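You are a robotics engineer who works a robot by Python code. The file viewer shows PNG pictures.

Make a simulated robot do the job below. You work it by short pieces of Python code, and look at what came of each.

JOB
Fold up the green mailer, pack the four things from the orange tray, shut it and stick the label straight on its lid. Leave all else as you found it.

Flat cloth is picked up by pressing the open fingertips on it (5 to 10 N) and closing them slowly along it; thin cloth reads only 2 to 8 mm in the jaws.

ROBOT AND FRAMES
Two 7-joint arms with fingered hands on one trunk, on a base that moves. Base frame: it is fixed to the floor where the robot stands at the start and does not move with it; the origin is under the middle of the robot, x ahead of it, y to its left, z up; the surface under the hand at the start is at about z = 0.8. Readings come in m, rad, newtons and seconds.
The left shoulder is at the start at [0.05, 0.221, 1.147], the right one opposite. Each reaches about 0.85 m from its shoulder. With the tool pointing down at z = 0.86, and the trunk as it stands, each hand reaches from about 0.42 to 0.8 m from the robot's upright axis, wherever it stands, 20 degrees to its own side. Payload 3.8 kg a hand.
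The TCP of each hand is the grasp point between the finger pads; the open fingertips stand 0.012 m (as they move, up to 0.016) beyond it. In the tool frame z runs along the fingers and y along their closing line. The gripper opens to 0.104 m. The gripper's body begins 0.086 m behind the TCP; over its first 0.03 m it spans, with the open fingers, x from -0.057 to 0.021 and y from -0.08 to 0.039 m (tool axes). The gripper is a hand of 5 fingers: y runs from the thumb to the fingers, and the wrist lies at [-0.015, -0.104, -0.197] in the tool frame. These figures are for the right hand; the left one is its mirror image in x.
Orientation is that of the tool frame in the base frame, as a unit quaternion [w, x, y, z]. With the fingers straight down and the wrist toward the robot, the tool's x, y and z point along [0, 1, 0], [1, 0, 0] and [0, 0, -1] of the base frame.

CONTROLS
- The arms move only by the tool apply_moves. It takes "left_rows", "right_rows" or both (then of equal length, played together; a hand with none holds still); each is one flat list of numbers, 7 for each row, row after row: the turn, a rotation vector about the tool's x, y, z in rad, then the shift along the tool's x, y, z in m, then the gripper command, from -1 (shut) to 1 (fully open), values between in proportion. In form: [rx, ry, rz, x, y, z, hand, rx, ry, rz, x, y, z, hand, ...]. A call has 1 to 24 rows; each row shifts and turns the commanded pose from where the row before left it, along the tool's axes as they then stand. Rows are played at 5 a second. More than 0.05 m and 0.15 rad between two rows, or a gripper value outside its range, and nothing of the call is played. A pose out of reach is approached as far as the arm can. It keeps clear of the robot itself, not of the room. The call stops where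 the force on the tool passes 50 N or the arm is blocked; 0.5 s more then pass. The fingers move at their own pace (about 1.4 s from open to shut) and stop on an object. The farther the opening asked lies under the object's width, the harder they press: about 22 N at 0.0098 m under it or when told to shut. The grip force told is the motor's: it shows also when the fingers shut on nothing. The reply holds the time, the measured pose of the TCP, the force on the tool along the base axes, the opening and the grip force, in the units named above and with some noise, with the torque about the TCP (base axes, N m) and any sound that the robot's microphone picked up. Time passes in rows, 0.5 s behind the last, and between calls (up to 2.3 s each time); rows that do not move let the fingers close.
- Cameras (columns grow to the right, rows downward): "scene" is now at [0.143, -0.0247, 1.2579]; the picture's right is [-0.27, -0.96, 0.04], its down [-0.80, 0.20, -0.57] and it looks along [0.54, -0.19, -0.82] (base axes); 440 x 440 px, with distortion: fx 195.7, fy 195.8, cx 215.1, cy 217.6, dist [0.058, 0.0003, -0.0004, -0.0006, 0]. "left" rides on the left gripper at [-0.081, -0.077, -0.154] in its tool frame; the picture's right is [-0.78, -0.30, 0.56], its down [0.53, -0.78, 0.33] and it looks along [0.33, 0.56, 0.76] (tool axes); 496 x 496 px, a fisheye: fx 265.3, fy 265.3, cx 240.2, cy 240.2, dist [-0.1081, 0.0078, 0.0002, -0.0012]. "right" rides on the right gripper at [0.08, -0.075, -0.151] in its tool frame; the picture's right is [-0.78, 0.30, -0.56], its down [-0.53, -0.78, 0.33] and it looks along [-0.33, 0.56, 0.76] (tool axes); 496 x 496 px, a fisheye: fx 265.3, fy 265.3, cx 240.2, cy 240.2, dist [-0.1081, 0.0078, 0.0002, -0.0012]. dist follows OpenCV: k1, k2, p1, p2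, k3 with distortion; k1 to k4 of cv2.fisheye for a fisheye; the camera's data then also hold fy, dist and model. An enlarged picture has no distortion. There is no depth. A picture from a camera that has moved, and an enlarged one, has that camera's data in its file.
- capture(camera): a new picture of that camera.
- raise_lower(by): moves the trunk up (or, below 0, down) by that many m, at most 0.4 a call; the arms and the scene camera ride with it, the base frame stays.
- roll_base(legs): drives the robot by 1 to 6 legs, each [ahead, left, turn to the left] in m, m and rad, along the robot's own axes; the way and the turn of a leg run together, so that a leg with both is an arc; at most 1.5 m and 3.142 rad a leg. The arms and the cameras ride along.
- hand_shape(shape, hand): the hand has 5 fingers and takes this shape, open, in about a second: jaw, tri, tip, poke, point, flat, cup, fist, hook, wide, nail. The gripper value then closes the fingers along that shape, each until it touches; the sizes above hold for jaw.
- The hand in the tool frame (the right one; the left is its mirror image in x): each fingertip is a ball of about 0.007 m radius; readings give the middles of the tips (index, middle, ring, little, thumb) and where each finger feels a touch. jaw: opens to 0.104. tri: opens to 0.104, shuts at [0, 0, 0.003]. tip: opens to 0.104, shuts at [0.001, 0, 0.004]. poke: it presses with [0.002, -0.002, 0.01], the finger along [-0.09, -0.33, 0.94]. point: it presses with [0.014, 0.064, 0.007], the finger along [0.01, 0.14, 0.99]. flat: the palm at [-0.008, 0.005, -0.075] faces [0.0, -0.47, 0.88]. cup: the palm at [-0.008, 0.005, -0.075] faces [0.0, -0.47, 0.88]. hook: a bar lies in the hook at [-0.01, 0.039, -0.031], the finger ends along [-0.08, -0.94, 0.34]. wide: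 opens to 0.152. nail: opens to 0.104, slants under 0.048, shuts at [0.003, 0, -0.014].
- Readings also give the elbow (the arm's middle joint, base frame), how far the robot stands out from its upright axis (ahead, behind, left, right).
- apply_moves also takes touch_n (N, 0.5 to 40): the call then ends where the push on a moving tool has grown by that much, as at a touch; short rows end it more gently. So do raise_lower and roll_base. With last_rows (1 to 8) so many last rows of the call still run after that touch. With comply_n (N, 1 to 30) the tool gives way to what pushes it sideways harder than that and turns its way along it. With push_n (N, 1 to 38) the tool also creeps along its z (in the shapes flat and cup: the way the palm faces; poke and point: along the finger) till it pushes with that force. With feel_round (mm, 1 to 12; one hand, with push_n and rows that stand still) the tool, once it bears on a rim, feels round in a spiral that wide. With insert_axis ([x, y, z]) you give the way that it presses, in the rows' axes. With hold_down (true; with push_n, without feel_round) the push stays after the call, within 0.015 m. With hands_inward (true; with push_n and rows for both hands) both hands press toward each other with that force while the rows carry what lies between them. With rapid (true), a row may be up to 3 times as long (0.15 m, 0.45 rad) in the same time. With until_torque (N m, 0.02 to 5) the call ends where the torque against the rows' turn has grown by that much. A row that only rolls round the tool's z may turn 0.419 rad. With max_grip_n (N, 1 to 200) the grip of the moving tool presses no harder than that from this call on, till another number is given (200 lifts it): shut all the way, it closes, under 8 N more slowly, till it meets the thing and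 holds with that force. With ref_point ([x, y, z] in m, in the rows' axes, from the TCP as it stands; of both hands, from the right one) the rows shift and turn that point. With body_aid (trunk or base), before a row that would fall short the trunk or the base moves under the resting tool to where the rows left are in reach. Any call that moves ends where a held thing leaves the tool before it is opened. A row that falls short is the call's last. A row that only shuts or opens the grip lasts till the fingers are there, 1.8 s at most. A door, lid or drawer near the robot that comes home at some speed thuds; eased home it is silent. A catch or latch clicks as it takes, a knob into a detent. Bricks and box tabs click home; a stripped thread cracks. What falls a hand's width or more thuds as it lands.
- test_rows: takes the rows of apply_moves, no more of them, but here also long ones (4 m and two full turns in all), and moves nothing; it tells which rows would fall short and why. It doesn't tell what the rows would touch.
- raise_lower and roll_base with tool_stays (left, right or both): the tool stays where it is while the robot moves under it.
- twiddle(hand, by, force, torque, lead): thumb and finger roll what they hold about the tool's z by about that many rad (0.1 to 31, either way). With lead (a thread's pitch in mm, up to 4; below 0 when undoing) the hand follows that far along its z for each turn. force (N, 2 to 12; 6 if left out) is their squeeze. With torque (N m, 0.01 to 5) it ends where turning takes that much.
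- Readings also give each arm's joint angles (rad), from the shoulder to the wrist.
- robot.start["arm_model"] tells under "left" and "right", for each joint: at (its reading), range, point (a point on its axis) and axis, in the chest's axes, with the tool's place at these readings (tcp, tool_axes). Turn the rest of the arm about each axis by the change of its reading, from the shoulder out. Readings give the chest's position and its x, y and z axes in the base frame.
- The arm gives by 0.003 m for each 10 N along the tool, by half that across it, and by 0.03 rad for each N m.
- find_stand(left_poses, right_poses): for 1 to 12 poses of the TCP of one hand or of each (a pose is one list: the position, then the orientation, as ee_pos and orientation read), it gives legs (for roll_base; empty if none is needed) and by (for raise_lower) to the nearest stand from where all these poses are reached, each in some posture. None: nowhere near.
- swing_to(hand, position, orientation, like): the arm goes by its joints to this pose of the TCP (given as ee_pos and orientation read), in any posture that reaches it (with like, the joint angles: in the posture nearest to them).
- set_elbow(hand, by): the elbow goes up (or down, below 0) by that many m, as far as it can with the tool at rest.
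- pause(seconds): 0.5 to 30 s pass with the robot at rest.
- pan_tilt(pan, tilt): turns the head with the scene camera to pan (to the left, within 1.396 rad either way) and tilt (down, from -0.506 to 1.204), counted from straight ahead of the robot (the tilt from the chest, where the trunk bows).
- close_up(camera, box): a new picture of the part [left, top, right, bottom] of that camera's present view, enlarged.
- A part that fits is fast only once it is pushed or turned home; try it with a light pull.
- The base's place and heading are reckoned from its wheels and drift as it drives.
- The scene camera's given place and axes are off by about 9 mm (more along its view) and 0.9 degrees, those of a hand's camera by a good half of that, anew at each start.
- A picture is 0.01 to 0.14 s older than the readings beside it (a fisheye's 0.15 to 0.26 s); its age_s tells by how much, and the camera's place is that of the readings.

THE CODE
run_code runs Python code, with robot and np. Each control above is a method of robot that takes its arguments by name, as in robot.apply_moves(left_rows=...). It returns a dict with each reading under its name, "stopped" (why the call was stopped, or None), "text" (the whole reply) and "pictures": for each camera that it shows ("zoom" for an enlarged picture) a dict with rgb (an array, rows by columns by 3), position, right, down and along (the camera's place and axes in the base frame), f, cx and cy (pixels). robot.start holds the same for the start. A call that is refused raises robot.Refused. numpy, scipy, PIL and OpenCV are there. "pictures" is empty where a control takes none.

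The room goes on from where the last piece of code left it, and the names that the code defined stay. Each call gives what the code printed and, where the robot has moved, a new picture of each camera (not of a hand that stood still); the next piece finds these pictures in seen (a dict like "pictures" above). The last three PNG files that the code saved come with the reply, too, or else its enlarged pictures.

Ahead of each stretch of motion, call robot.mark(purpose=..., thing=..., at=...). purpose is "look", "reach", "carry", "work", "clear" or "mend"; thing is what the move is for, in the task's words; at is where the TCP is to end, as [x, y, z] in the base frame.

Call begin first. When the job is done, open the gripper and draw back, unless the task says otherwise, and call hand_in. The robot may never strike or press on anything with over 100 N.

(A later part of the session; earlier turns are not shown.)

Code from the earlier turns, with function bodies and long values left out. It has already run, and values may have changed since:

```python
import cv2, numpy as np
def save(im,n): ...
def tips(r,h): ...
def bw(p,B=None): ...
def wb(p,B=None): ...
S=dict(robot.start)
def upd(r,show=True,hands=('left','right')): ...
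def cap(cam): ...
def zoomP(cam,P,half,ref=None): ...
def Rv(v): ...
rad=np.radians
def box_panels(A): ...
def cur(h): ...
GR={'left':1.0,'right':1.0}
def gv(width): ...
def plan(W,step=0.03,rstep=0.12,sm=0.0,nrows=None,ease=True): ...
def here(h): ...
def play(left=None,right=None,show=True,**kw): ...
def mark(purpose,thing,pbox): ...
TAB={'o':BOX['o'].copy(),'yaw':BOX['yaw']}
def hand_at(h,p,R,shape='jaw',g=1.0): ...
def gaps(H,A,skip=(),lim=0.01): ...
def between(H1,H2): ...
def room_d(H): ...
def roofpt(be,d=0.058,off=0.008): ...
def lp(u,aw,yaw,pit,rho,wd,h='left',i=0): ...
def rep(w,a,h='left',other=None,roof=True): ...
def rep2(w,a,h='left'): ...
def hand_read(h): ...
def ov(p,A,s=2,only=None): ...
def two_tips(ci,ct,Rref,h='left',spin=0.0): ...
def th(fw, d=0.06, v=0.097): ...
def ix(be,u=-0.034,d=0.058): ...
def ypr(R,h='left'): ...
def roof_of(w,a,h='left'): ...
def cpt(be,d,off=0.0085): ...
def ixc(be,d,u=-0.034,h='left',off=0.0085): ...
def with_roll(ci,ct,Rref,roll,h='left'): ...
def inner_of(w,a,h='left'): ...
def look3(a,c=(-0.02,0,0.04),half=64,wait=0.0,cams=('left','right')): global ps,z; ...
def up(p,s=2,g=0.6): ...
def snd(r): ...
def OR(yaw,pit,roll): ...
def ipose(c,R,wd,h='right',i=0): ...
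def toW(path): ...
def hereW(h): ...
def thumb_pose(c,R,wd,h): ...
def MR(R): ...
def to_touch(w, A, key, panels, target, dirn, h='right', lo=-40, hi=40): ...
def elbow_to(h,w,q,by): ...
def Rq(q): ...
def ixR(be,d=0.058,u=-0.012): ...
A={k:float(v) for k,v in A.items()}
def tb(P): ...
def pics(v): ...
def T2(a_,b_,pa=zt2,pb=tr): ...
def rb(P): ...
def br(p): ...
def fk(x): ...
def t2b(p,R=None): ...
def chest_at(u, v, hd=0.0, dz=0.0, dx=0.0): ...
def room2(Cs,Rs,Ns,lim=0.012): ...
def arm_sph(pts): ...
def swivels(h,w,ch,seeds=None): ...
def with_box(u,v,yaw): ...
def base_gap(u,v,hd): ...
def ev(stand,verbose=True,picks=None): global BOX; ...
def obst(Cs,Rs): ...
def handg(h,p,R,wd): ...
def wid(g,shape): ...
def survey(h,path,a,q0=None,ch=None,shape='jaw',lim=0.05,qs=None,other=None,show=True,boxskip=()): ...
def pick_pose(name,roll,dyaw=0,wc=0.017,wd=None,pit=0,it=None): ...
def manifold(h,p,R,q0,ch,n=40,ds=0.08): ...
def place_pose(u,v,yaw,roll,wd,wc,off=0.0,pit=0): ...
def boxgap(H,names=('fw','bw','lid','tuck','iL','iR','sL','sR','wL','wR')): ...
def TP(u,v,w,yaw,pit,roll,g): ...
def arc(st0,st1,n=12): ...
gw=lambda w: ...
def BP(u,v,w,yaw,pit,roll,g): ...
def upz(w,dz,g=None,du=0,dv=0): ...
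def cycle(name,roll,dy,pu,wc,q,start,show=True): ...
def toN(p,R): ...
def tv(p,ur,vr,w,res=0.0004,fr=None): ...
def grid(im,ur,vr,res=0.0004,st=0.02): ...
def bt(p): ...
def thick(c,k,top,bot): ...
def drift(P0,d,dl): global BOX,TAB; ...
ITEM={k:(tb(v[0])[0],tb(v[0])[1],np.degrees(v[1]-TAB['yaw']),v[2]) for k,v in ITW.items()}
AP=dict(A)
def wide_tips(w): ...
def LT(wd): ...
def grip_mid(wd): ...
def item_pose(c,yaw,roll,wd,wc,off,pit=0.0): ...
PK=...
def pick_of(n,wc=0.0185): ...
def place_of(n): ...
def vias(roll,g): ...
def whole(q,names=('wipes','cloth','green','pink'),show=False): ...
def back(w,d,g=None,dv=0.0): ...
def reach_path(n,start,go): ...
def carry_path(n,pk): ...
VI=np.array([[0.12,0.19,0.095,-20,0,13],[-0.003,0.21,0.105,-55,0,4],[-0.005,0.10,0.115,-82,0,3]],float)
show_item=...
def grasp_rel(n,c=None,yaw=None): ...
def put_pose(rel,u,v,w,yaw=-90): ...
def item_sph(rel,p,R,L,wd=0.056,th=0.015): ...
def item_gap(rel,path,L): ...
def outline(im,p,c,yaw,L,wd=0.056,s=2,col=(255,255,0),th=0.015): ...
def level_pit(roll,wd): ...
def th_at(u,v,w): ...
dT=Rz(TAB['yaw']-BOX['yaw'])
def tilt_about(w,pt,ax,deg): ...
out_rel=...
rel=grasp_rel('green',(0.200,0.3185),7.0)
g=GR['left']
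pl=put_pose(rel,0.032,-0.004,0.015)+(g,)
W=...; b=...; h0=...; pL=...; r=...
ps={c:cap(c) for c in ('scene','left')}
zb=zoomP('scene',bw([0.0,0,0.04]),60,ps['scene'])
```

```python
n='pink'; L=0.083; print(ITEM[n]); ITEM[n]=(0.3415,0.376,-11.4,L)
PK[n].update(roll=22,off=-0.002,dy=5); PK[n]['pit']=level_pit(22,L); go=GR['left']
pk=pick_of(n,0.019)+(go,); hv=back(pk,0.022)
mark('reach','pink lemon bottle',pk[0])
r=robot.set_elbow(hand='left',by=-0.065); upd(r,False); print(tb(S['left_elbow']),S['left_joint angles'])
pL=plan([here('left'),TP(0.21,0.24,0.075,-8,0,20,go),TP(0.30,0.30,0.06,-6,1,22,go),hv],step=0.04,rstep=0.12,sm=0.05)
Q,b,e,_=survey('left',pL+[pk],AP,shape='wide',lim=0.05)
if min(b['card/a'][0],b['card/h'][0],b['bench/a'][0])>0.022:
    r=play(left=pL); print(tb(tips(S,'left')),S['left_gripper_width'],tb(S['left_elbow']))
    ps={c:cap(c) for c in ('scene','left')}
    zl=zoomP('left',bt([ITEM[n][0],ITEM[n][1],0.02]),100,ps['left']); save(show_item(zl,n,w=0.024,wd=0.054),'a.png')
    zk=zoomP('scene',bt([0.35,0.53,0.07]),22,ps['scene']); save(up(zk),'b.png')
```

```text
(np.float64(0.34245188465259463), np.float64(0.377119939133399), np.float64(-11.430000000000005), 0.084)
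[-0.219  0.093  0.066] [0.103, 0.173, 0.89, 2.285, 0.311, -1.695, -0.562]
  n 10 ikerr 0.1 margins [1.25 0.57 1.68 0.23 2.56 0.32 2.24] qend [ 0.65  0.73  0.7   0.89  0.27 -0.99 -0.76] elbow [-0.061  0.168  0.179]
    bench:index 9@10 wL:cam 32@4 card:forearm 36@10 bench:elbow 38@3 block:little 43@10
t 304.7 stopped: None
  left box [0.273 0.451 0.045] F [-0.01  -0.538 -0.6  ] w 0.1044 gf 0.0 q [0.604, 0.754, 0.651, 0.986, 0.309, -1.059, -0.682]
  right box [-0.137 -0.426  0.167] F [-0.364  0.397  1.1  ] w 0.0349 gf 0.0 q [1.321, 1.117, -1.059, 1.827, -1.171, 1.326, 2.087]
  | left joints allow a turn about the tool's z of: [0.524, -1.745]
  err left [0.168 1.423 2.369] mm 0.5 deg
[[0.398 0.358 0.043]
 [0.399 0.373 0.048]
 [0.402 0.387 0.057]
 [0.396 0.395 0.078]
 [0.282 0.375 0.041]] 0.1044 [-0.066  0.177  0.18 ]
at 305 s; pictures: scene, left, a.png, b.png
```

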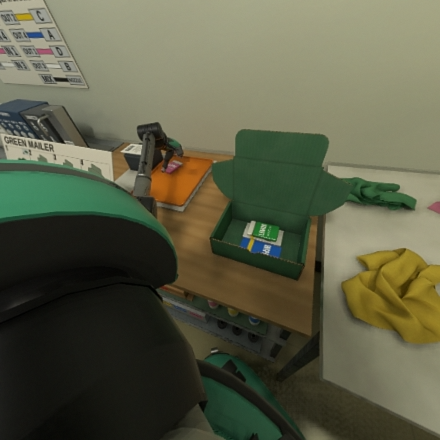

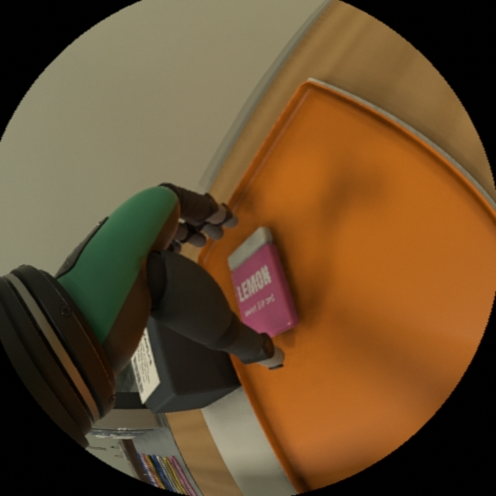

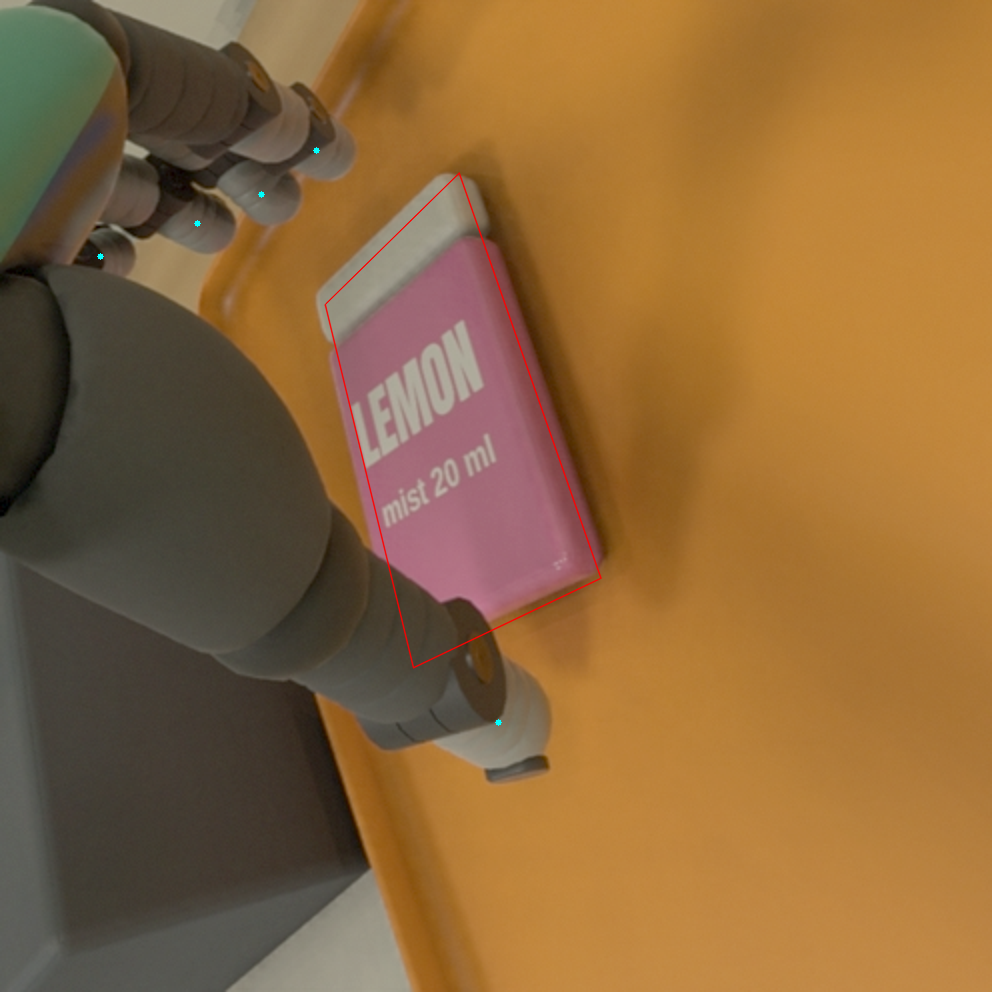

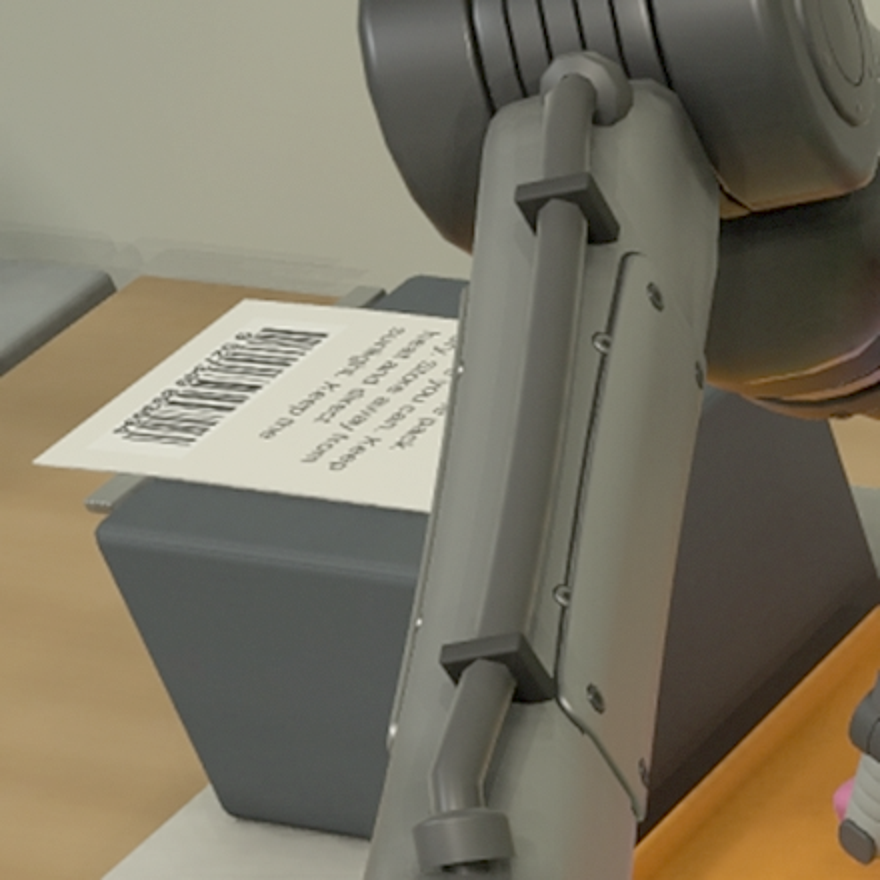

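```python
LP={'s1':zk,'l1':zoomP('left',bt([0.35,0.50,0.07]),70,ps['left']),'TAB':dict(TAB)}
save(up(LP['l1']),'b.png')
ITEM[n]=(0.3435,0.378,-11.4,L); pk=pick_of(n,0.019)+(go,)
h0=here('left'); p2=plan([h0,upz(pk,0.005),upz(pk,-0.005)],step=0.006,ease=False)
r=play(left=p2,touch_n=2.5); print(tb(tips(S,'left')),S['left_gripper_width'],r.get('left_touch'))
zl=zoomP('left',bt([ITEM[n][0],ITEM[n][1],0.02]),100); save(show_item(zl,n,w=0.025,wd=0.054),'a.png')
```

```text
t 306.5 stopped: stopped in row 6 (left hand): the force on the tool changed by as much as was asked; the commanded pose now lies on the row's line, as far along as the tool got
  left box [0.276 0.458 0.024] F [-0.374 -0.142  1.8  ] w 0.0944 gf 5.8 q [0.621, 0.763, 0.639, 0.89, 0.321, -0.979, -0.723]
  right box [-0.138 -0.426  0.167] F [1.041 0.074 0.1  ] w 0.0349 gf 0.0 q [1.321, 1.117, -1.059, 1.827, -1.171, 1.328, 2.087]
  | left_touch: [-, -, -, -, [-0.0019, -0.0578, 0.0095]]
  | left joints allow a turn about the tool's z of: [0.349, -1.571]
  | stopped in row 6 (left hand): the force on the tool changed by as much as was asked; the commanded pose now lies on the row's line, as far along as the tool got
  err left [-1.245 -1.54   6.857] mm 0.6 deg
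[[0.398 0.364 0.022]
 [0.4   0.381 0.027]
 [0.404 0.394 0.036]
 [0.398 0.401 0.058]
 [0.29  0.383 0.021]] 0.0944 [None, None, None, None, [-0.0019, -0.0578, 0.0095]]
at 307 s; pictures: scene, left, b.png, a.png
```

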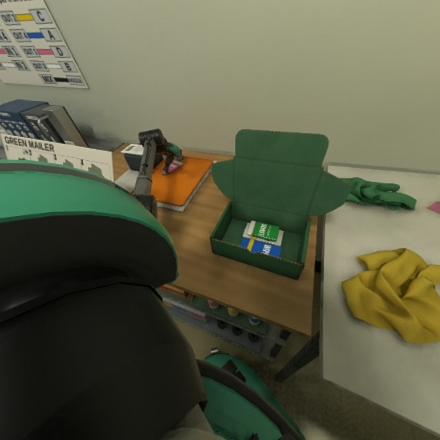

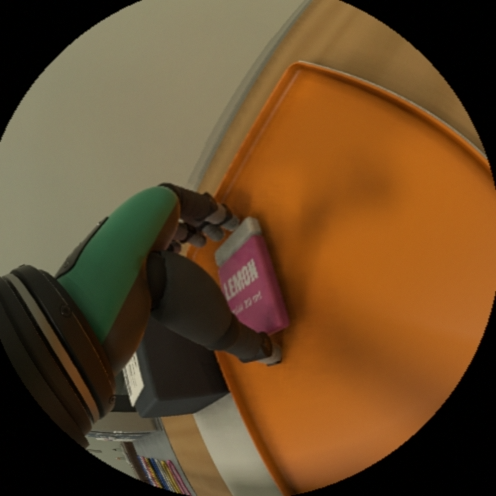

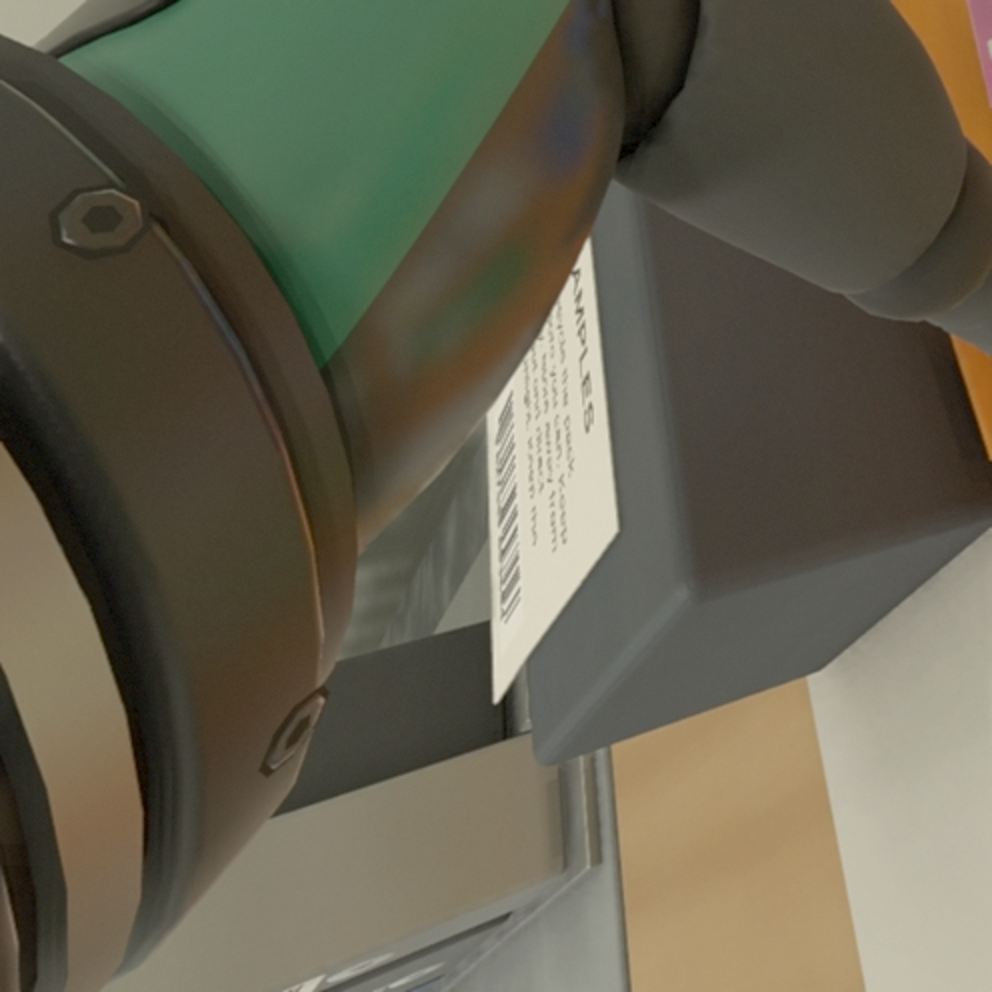

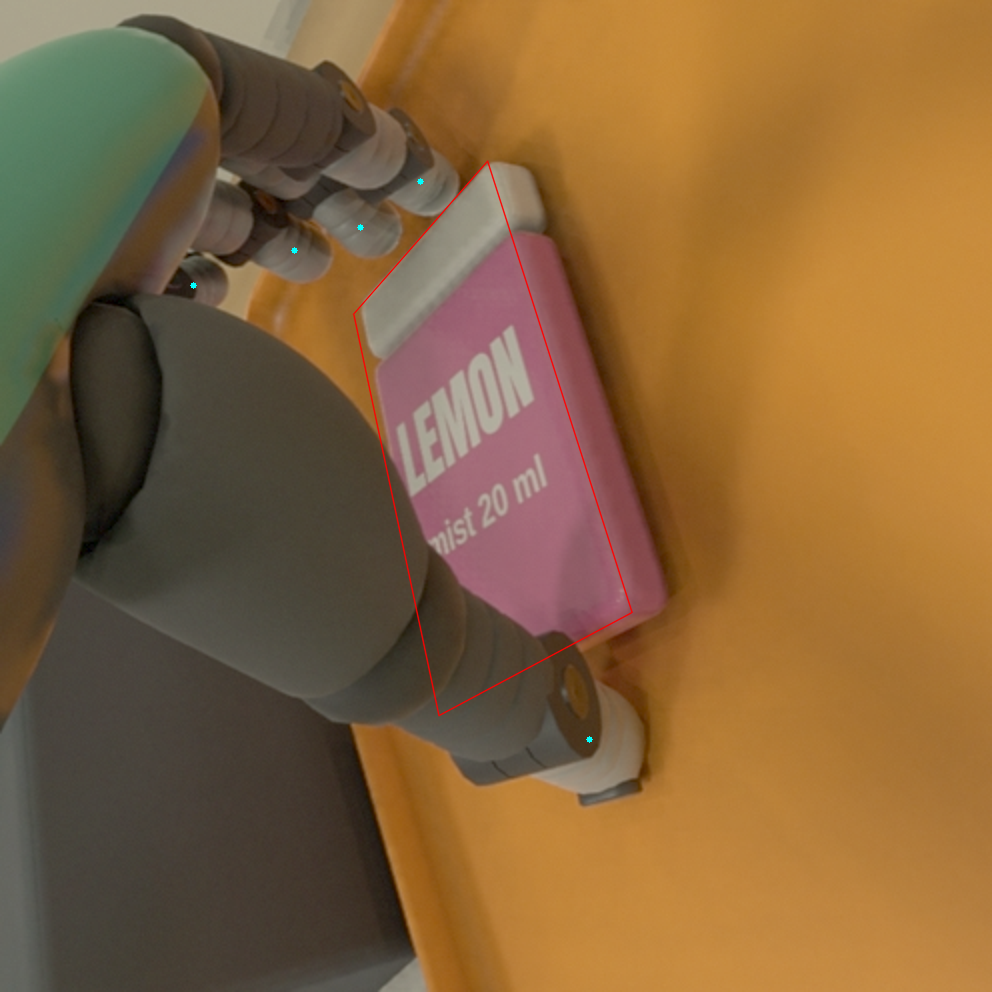

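```python
h0=here('left'); pk=(h0[0]+dT@[-0.001,-0.0005,0.0008],h0[1])
pL=[h0,pk+(gw(0.09),),pk+(gw(0.082),),pk+(gw(0.075),),pk+(gw(0.075),),pk+(gw(0.075),)]
r=play(left=pL,max_grip_n=10); snd(r); print(tb(tips(S,'left')),S['left_gripper_width'],S['left_fingertips'])
ITEM[n]=(0.343,0.3755,-11.4,L)
zl=zoomP('left',bt([ITEM[n][0],ITEM[n][1],0.02]),100); save(show_item(zl,n,w=0.025,wd=0.054),'a.png')
```

```text
t 307.9 stopped: None
  left box [0.276 0.458 0.026] F [-1.29  0.58  3.3 ] w 0.0902 gf 10.3 q [0.614, 0.761, 0.642, 0.902, 0.323, -0.983, -0.721]
  right box [-0.138 -0.427  0.167] F [-0.058 -0.129  0.9  ] w 0.0349 gf 0.1 q [1.323, 1.117, -1.059, 1.827, -1.171, 1.326, 2.087]
  | left_mean force: [-0.51, 0.23, 2.7]
  | left_touch: [[-0.0062, 0.0422, 0.0001], [0.0105, 0.045, 0.0063], -, -, [0.0, -0.0471, 0.0029]]
  | right_mean force: [0.02, 0.13, 0.05]
  | left joints allow a turn about the tool's z of: [0.349, -1.571]
  err left [1.454 0.437 0.4  ] mm 0.3 deg
SOUND []
[[0.392 0.367 0.02 ]
 [0.394 0.382 0.028]
 [0.393 0.395 0.038]
 [0.394 0.403 0.058]
 [0.295 0.384 0.021]] 0.0902 [[-0.0056, 0.0495, 0.0054], [0.0112, 0.0501, 0.0038], [0.0276, 0.0482, -0.0002], [0.0424, 0.0488, -0.0154], [0.0018, -0.0492, 0.0041]]
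at 308 s; pictures: scene, left, a.png
```

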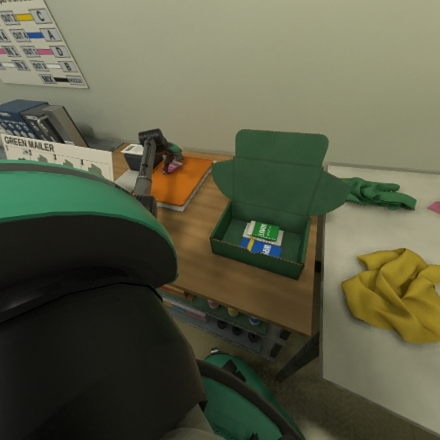

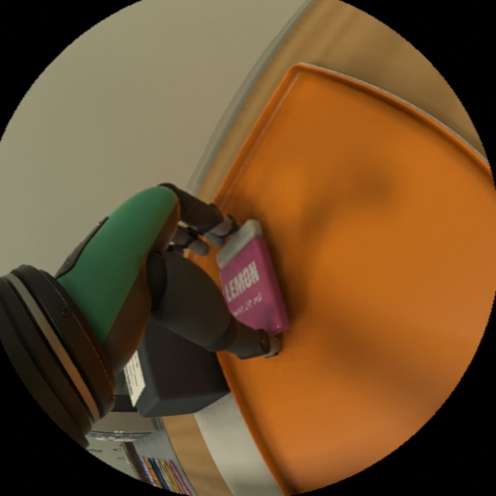

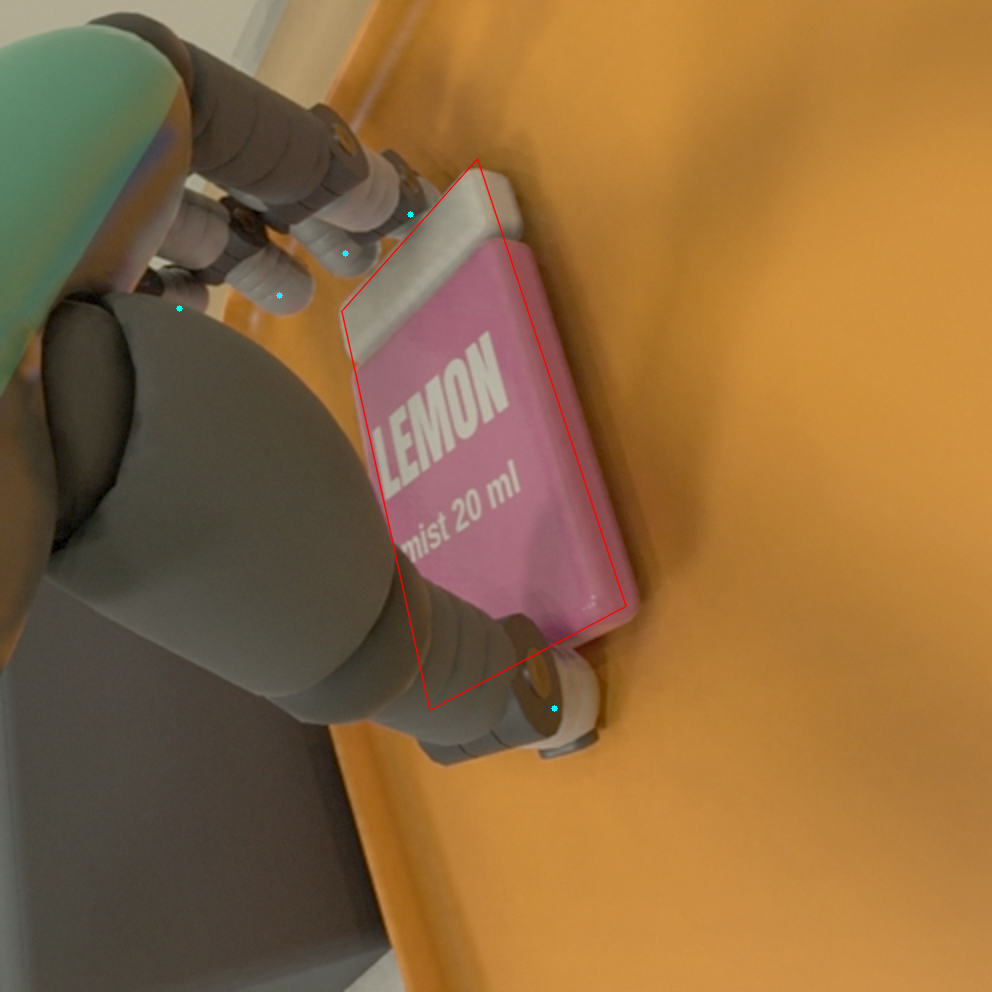

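```python
rel=grasp_rel('pink',(0.342,0.3755),-11.4); g=GR['left']
pl=put_pose(rel,-0.020,-0.006,0.015)+(g,); h0=here('left'); h0=(h0[0]+[0,0,-0.001],h0[1],g)
VI[0]=[0.125,0.19,0.095,-18,0,13]
W=[h0,upz(h0,0.016,dv=-0.006),TP(0.30,0.30,0.06,-6,1,22,g),TP(0.21,0.235,0.078,-10,0,20,g)]+vias(7,g)+[BP(-0.008,-0.002,0.122,-86,0,10,g),upz(pl,0.055,du=0.004),upz(pl,0.012)]
pL=plan(W,step=0.042,rstep=0.13,sm=0.05)
Q,b,e,mg=survey('left',pL+[pl],AP,shape='wide',lim=0.035,boxskip=('base',)); item_gap(rel,pL,0.085)
if min(b[k][0] for k in ('card/a','wL/h','sL/h'))>0.012 and min(b[k][0] for k in ('fw/h','lid/h'))>0.004 and len(pL)<=25:
    mark('carry','pink lemon bottle',pl[0])
    r=play(left=pL); snd(r); print(tb(S['left_elbow']))
    ps={c:cap(c) for c in ('scene','left')}
    zl=zoomP('left',bw([0.0,0,0.03]),130,ps['left']); save(out_rel(ov(zl,A),zl,rel,0.085,0.054),'a.png')
    zb=zoomP('scene',bw([0.0,0,0.05]),50,ps['scene']); save(out_rel(ov(zb,A),zb,rel,0.085,0.054),'b.png')
```

```text
n 23 ikerr 0.2 margins [0.92 0.67 1.58 0.05 1.67 0.   1.95] qend [-0.23  0.26  0.26  2.42  0.76 -1.4  -1.05] elbow [-0.289  0.136  0.075]
    fw:thumb 5@23 bench:index 10@0 sL:index 23@15 iL:index 24@15 oL:middle 26@15 wL:middle 26@11 card:forearm 31@0 ebL:middle 32@15 iR:middle 32@23 lid:little 32@15 sR:middle 32@22
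   item: fw 26@22 iL 20@15 oL 20@15 sL 19@15
t 312.7 stopped: None
  left box [-0.023 -0.005  0.04 ] F [-0.445  0.045 -1.5  ] w 0.089 gf 10.1 q [-0.318, 0.618, 0.239, 2.449, 0.888, -1.194, -0.81]
  right box [-0.137 -0.426  0.167] F [ 0.667 -0.068  0.2  ] w 0.0349 gf 0.1 q [1.321, 1.117, -1.061, 1.827, -1.173, 1.326, 2.087]
  | left_touch: [[-0.0071, 0.0426, 0.0007], [0.0088, 0.0451, 0.0085], -, -, [0.0001, -0.0428, 0.0013]]
  | left joints allow a turn about the tool's z of: [4.014, -0.175]
  err left [-2.954  1.727  0.8  ] mm 0.5 deg
SOUND []
[-0.255  0.221  0.123]
at 313 s; pictures: scene, left, a.png, b.png
```

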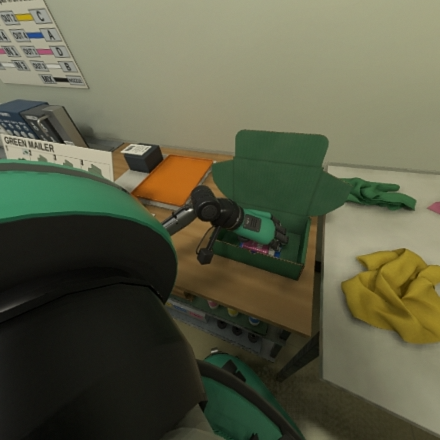

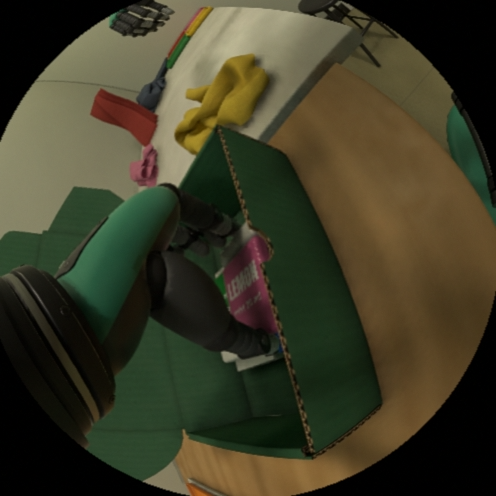

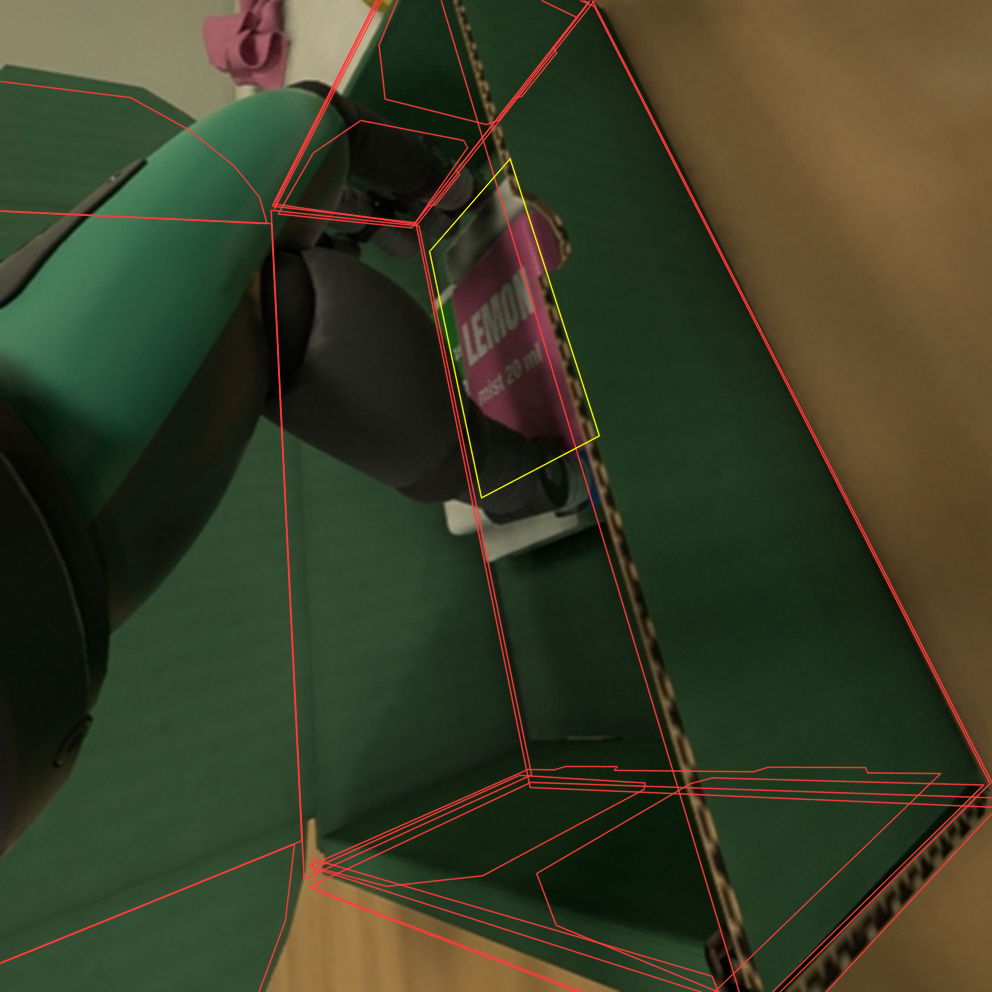

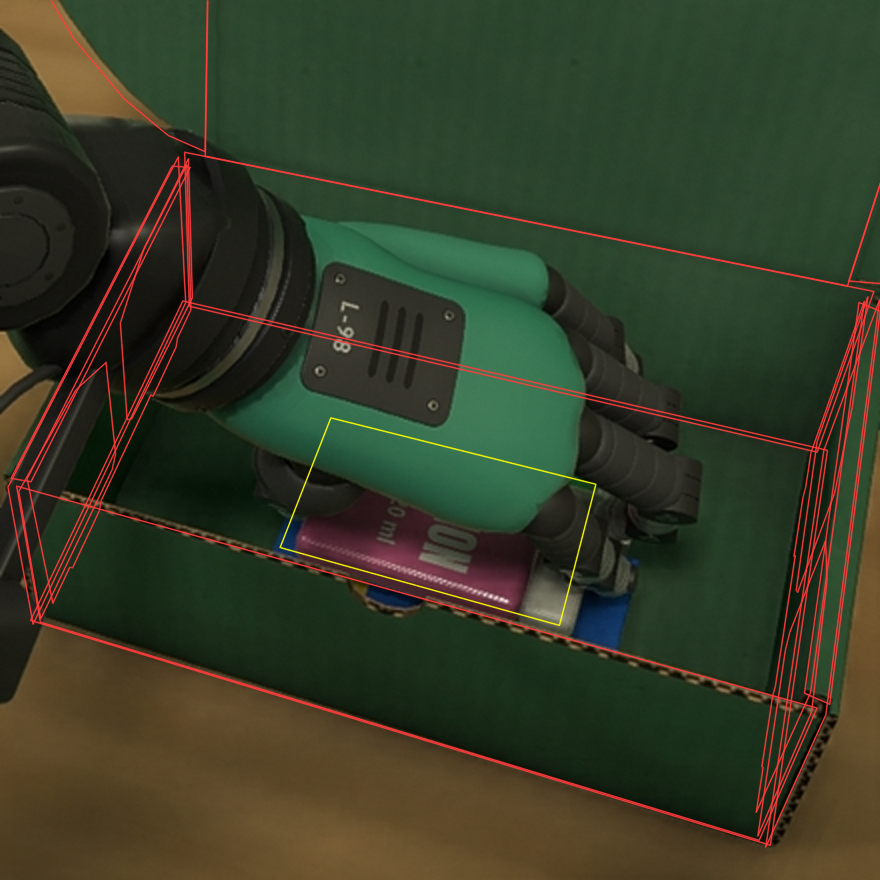

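```python
h0=here('left')
r=play(left=plan([h0,upz(h0,-0.017,du=0.002)],step=0.005,ease=False),touch_n=2.5); print(wb(tips(S,'left')))
zb=zoomP('scene',bw([0.0,0,0.03]),45); save(up(zb),'b.png')
```

```text
t 314.2 stopped: stopped in row 4 (left hand): the force on the tool changed by as much as was asked; the commanded pose now lies on the row's line, as far along as the tool got
  left box [-0.022 -0.006  0.029] F [-0.387  0.174  0.   ] w 0.0897 gf 10.1 q [-0.33, 0.611, 0.223, 2.424, 0.88, -1.159, -0.833]
  right box [-0.138 -0.426  0.167] F [ 0.561  0.213 -0.2  ] w 0.0349 gf 0.1 q [1.321, 1.117, -1.061, 1.827, -1.173, 1.326, 2.087]
  | left_touch: [[-0.0062, 0.0433, 0.0], [0.0109, 0.0453, 0.008], -, -, [0.0005, -0.0431, 0.0011]]
  | left joints allow a turn about the tool's z of: [4.014, -0.349]
  | stopped in row 4 (left hand): the force on the tool changed by as much as was asked; the commanded pose now lies on the row's line, as far along as the tool got
  err left [-1.271 -0.793  5.4  ] mm 0.1 deg
[[-0.022 -0.055  0.024]
 [-0.006 -0.054  0.031]
 [ 0.006 -0.05   0.041]
 [ 0.015 -0.05   0.061]
 [-0.022  0.042  0.023]]
at 314 s; pictures: scene, left, b.png
```

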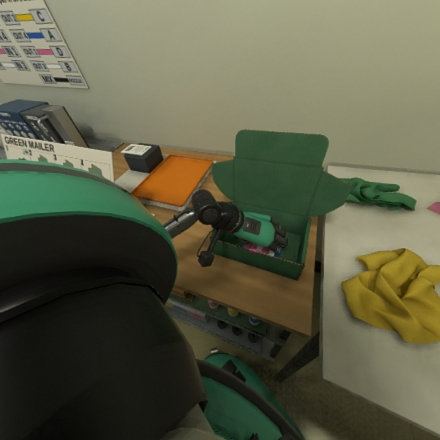

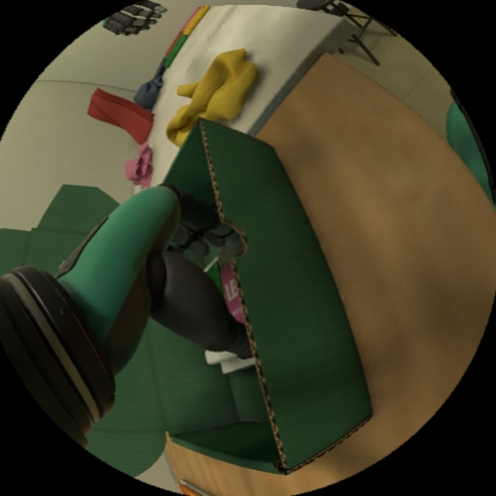

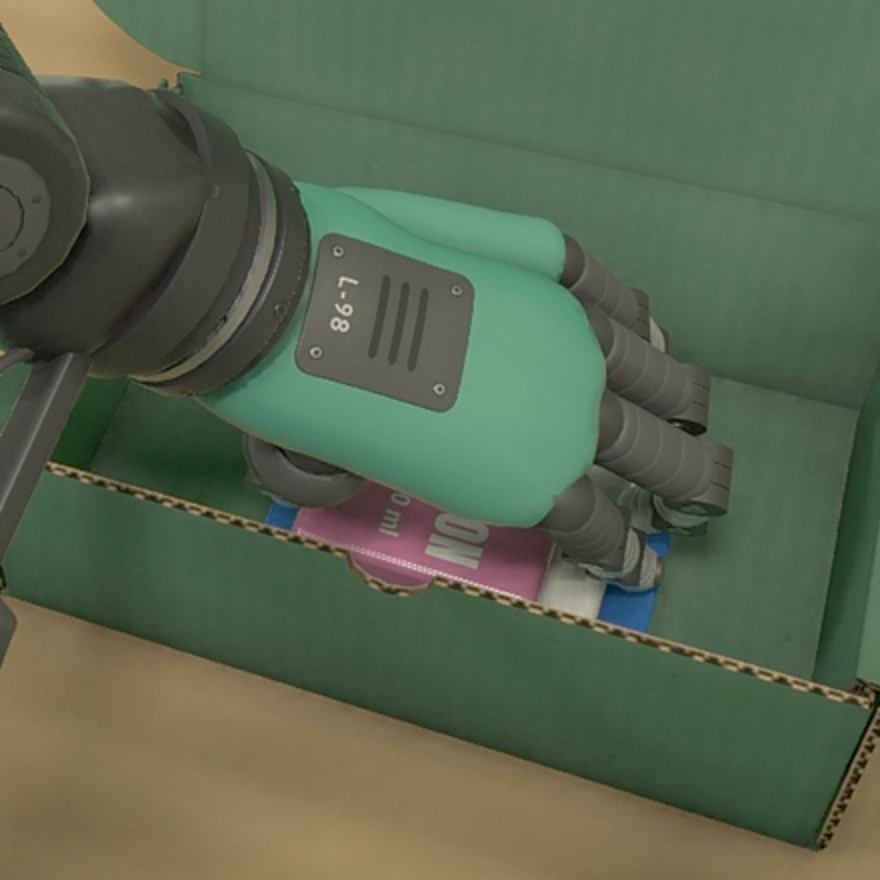

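```python
BT_,LW_,LT_=0.152,0.1058,0.2965
GP=np.array([0.002,0.0,0.0035])
def AA(th=None,phi=None,psi=None,base=None):
    a=dict(base or A)
    if th is not None: a['lid']=180-a['bw']-th
    if phi is not None: a['wL']=a['wR']=phi
    if psi is not None: a['tuck']=psi
    return a
def mirror(w): return (w[0]*[1,-1,1],MR(w[1]))+tuple(w[2:])
def wing_pose(th,phi,phih,s=0.098,d=0.046,dip=45,backoff=0.0,h='right',thh=None,lift=0.0):
    T=box_panels(AA(th,phi))['wR'][1]; Th=box_panels(AA(th if thh is None else thh,phih))['wR'][1]
    P=(T@[BT_+s,-(LW_+d),-0.001,1])[:3]; z=np.array([-np.sin(rad(dip)),np.cos(rad(dip)),0]); y=np.array([0,0,-1.0])
    R=Th[:3,:3]@np.stack([np.cross(y,z),y,z],1); w=(P-R@GP-R[:,2]*backoff,R)
    return w if h=='right' else mirror(w)
def tuck_pose(th,psi,psih,r=0.05,vv=0.082,inpl=0,tilt=0,backoff=0.0,h='right'):
    T=box_panels(AA(th,None,psi))['tuck'][1]; Th=box_panels(AA(th,None,psih))['tuck'][1]
    P=(T@[LT_+r,-vv,-0.001,1])[:3]; z=np.array([-np.sin(rad(inpl)),np.cos(rad(inpl)),0]); y=np.array([0,0,-1.0])
    R=Th[:3,:3]@np.stack([np.cross(y,z),y,z],1)@Rv([rad(tilt),0,0]); w=(P-R@GP-R[:,2]*backoff,R)
    return w if h=='right' else mirror(w)
print(A['bw'],A['lid'],box_panels(AA(0))['lid'][0].round(3))
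TH0=180-A['bw']-A['lid']; print(TH0)
for dip in (35,45,55):
  print('dip',dip)
  for th,phi,ph in ((TH0,0,0),(TH0,35,35),(TH0-3,70,60),(90,98,68),(70,98,68),(55,98,68),(48,98,68),(42,98,68)):
    p,R=wing_pose(th,phi,ph,dip=dip); H=hand_at('right',p,R,'jaw',gv(0.002)); HL=hand_at('left',*mirror((p,R)),'jaw',gv(0.002))
    print('  ',th,phi,ph,gaps(H,AA(th,phi,60),skip=('wR',),lim=0.015),between(H,HL))
```

```text
87.0 -5.0 [[ 0.08  -0.106  0.074]
 [-0.065 -0.106  0.074]
 [-0.065  0.106  0.074]
 [ 0.08   0.106  0.074]]
98.0
dip 35
   98.0 0 0 [] index-index 277
   98.0 35 35 [] thumb-thumb 260
   95.0 70 60 [] cam-cam 132
   90 98 68 [] wrist-wrist 52
   70 98 68 [] wrist-wrist 52
   55 98 68 ['oR:little 8.2', 'sR:little 7.5', 'iR:little 9.6'] wrist-wrist 52
   48 98 68 ['efR:little 6.5', 'oR:little -2.1', 'sR:little -1.8', 'iR:little 3.9'] wrist-wrist 52
   42 98 68 ['fw:thumb 10.3', 'efR:little 1.1', 'oR:little -2.6', 'sR:ring -2.4', 'iR:ring -1.6'] wrist-wrist 52
dip 45
   98.0 0 0 [] index-index 277
   98.0 35 35 [] cam-cam 231
   95.0 70 60 [] cam-cam 103
   90 98 68 [] cam-cam 34
   70 98 68 [] cam-cam 34
   55 98 68 ['oR:little 11.3', 'sR:little 10.6', 'iR:little 12.8'] cam-cam 34
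   48 98 68 ['efR:little 7.5', 'oR:little 0.3', 'sR:little 0.5', 'iR:little 5.8'] cam-cam 34
   42 98 68 ['efR:little 2.1', 'oR:little -0.9', 'sR:ring -2.7', 'iR:ring -1.9'] cam-cam 34
dip 55
   98.0 0 0 [] index-index 278
   98.0 35 35 [] cam-cam 180
   95.0 70 60 [] cam-cam 72
   90 98 68 [] cam-cam 11
   70 98 68 [] cam-cam 11
   55 98 68 ['sR:little 14.7'] cam-cam 11
   48 98 68 ['efR:little 10.2', 'oR:little 3.3', 'sR:little 3.2', 'iR:little 7.9'] cam-cam 11
   42 98 68 ['efR:little 3.5', 'oR:ring -0.1', 'sR:ring -2.2', 'iR:ring -1.1'] cam-cam 11
at 314 s; pictures: none, as the robot has not moved
```

```python
ST2=(-0.41,-0.09,0.0); print(base_gap(*ST2))
xb,yb,hb=S['robot x, y, heading']; s0=tuple(tb([xb,yb,0.8])[:2])+(np.degrees(hb-TAB['yaw']),); print(s0)
leg2,sts2=arc(s0,ST2); print(leg2,[np.round(base_gap(*s),3).tolist() for s in sts2[::2]])
CH2=chest_at(*ST2); chs2=[chest_at(*s) for s in sts2]
g3=gw(0.036); gs=-1.0
def tuck_seq(inpl,tilt):
    pre_=tuck_pose(TH0,0,0,inpl=inpl,tilt=tilt,backoff=0.055)+(g3,)
    P=[pre_]+[tuck_pose(TH0,ps_,ps_,inpl=inpl,tilt=tilt)+(gs,) for ps_ in list(range(0,121,15))+[100,80,62]]+[tuck_pose(TH0,60,60,inpl=inpl,tilt=tilt,backoff=0.045)+(g3,)]
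    return P
for inpl,tilt in ((0,0),(0,15),(0,-15),(20,0),(20,15),(20,-15)):
    P=tuck_seq(inpl,tilt); print('inpl',inpl,'tilt',tilt)
    p1=plan([here('right'),P[0]],step=0.04,rstep=0.14)
    Q=survey('right',p1,A,shape='wide',lim=0.03,show=False); print('  go',Q[2].__round__(4),Q[3].round(2),Q[0][-1].round(2))
    Q=survey('right',[P[0]]*len(chs2),A,q0=Q[0][-1],ch=chs2,shape='wide',lim=0.03,show=False)[0]
    Q=survey('right',P,A,q0=Q[-1],ch=CH2,shape='wide',lim=0.04,boxskip=('tuck',))[0]; print('    qmid',Q[9].round(2))
```

```text
(np.float64(0.094), np.float64(0.047))
(np.float64(-0.3957676686565997), np.float64(-0.15122367576577936), np.float64(-24.92427097092722))
[-0.027323657004644668, 0.05715954169310737, 0.4350105921019239] [[0.028, 0.062], [0.034, 0.066], [0.043, 0.068], [0.054, 0.067], [0.068, 0.061], [0.085, 0.052]]
inpl 0 tilt 0
  go 0.0001 [1.32 0.74 0.84 0.69 1.69 0.67 0.  ] [ 1.65  0.34 -1.72  1.27  0.18  0.45  3.  ]
  n 13 ikerr 0.1 margins [1.33 0.8  0.86 0.68 2.52 0.23 0.06] qend [ 0.83  0.88 -0.87  1.46  0.23  0.93  1.77] elbow [-0.218 -0.521  0.204]
    wR:palm 2@9 lid:little 4@9 yellow:forearm 6@9 yellow:cam 10@9
    qmid [ 1.06  0.39 -0.88  0.71 -0.11  1.78  0.99]
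inpl 0 tilt 15
  go 0.0001 [1.28 0.4  0.59 0.62 1.69 0.61 0.  ] [ 1.69  0.   -1.97  0.65  0.41  1.04  3.  ]
  n 13 ikerr 0.1 margins [1.14 1.09 0.53 1.01 2.38 0.52 0.12] qend [ 1.47  0.94 -1.62  1.32  0.43  1.1   1.77] elbow [-0.17  -0.527  0.3  ]
    lid:little 6@1 wR:little 14@1
    qmid [ 1.32  0.69 -1.48  1.05  0.21  1.49  0.82]
inpl 0 tilt -15
  go 0.0001 [1.32 0.88 0.88 0.69 1.69 0.68 0.  ] [ 1.58  0.48 -1.62  1.63  0.11 -0.04  3.  ]
  n 13 ikerr 12.0 margins [1.49 0.45 1.15 0.39 2.13 0.   0.  ] qend [ 0.58  0.8  -0.71  1.56  0.42  0.88  1.51] elbow [-0.248 -0.505  0.161]
    yellow:forearm -40@8 yellow:wrist -34@8 wR:palm -13@10 lid:little 0@9 white:forearm 15@8 white:wrist 21@8
    qmid [ 1.09  0.21 -0.84  0.42 -0.    2.01  1.  ]
inpl 20 tilt 0
  go 0.0001 [0.86 0.58 0.38 0.69 1.69 0.68 0.  ] [ 2.11  0.18 -2.19  1.24  0.42  0.52  3.  ]
  n 13 ikerr 0.1 margins [0.55 0.94 0.05 0.63 2.46 0.58 0.03] qend [ 0.67  1.1  -0.73  1.86  0.36  0.49  1.49] elbow [-0.267 -0.561  0.23 ]
    yellow:forearm -20@9 yellow:wrist -13@9 lid:little 8@9 wR:little 10@9 white:forearm 35@9
    qmid [ 0.77  0.54 -0.73  1.13 -0.01  1.42  0.75]
inpl 20 tilt 15
  go 0.0043 [0.95 0.24 0.   0.61 1.69 0.64 0.  ] [ 2.02 -0.16 -2.57  0.66  0.77  1.1   3.  ]
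  n 13 ikerr 0.2 margins [0.69 1.06 0.   0.76 2.15 0.8  0.06] qend [ 1.79  1.18 -1.91  1.75  0.56  0.63  1.57] elbow [-0.224 -0.569  0.35 ]
    lid:little 9@9 wR:little 12@9 yellow:forearm 29@9 yellow:cam 31@9
    qmid [ 1.32  0.89 -1.64  1.41  0.59  1.21  0.42]
inpl 20 tilt -15
  go 0.0001 [0.86 0.76 0.5  0.69 1.69 0.68 0.  ] [ 2.1   0.36 -2.05  1.61  0.32  0.01  3.  ]
  n 13 ikerr 0.1 margins [0.45 0.32 0.04 0.49 1.55 0.12 0.  ] qend [ 0.18  0.17  0.08  1.9  -1.03  0.7   2.27] elbow [-0.321 -0.361  0.063]
    yellow:forearm -48@9 yellow:wrist -42@9 white:forearm -5@9 white:wrist 1@9 wR:palm 1@9 lid:little 7@9 bench:cam 22@9 oR:cam 37@9 sR:cam 38@8 efR:cam 40@9
    qmid [ 0.77 -0.04  0.17  0.76 -0.77  1.88  1.05]
at 314 s; pictures: none, as the robot has not moved
```

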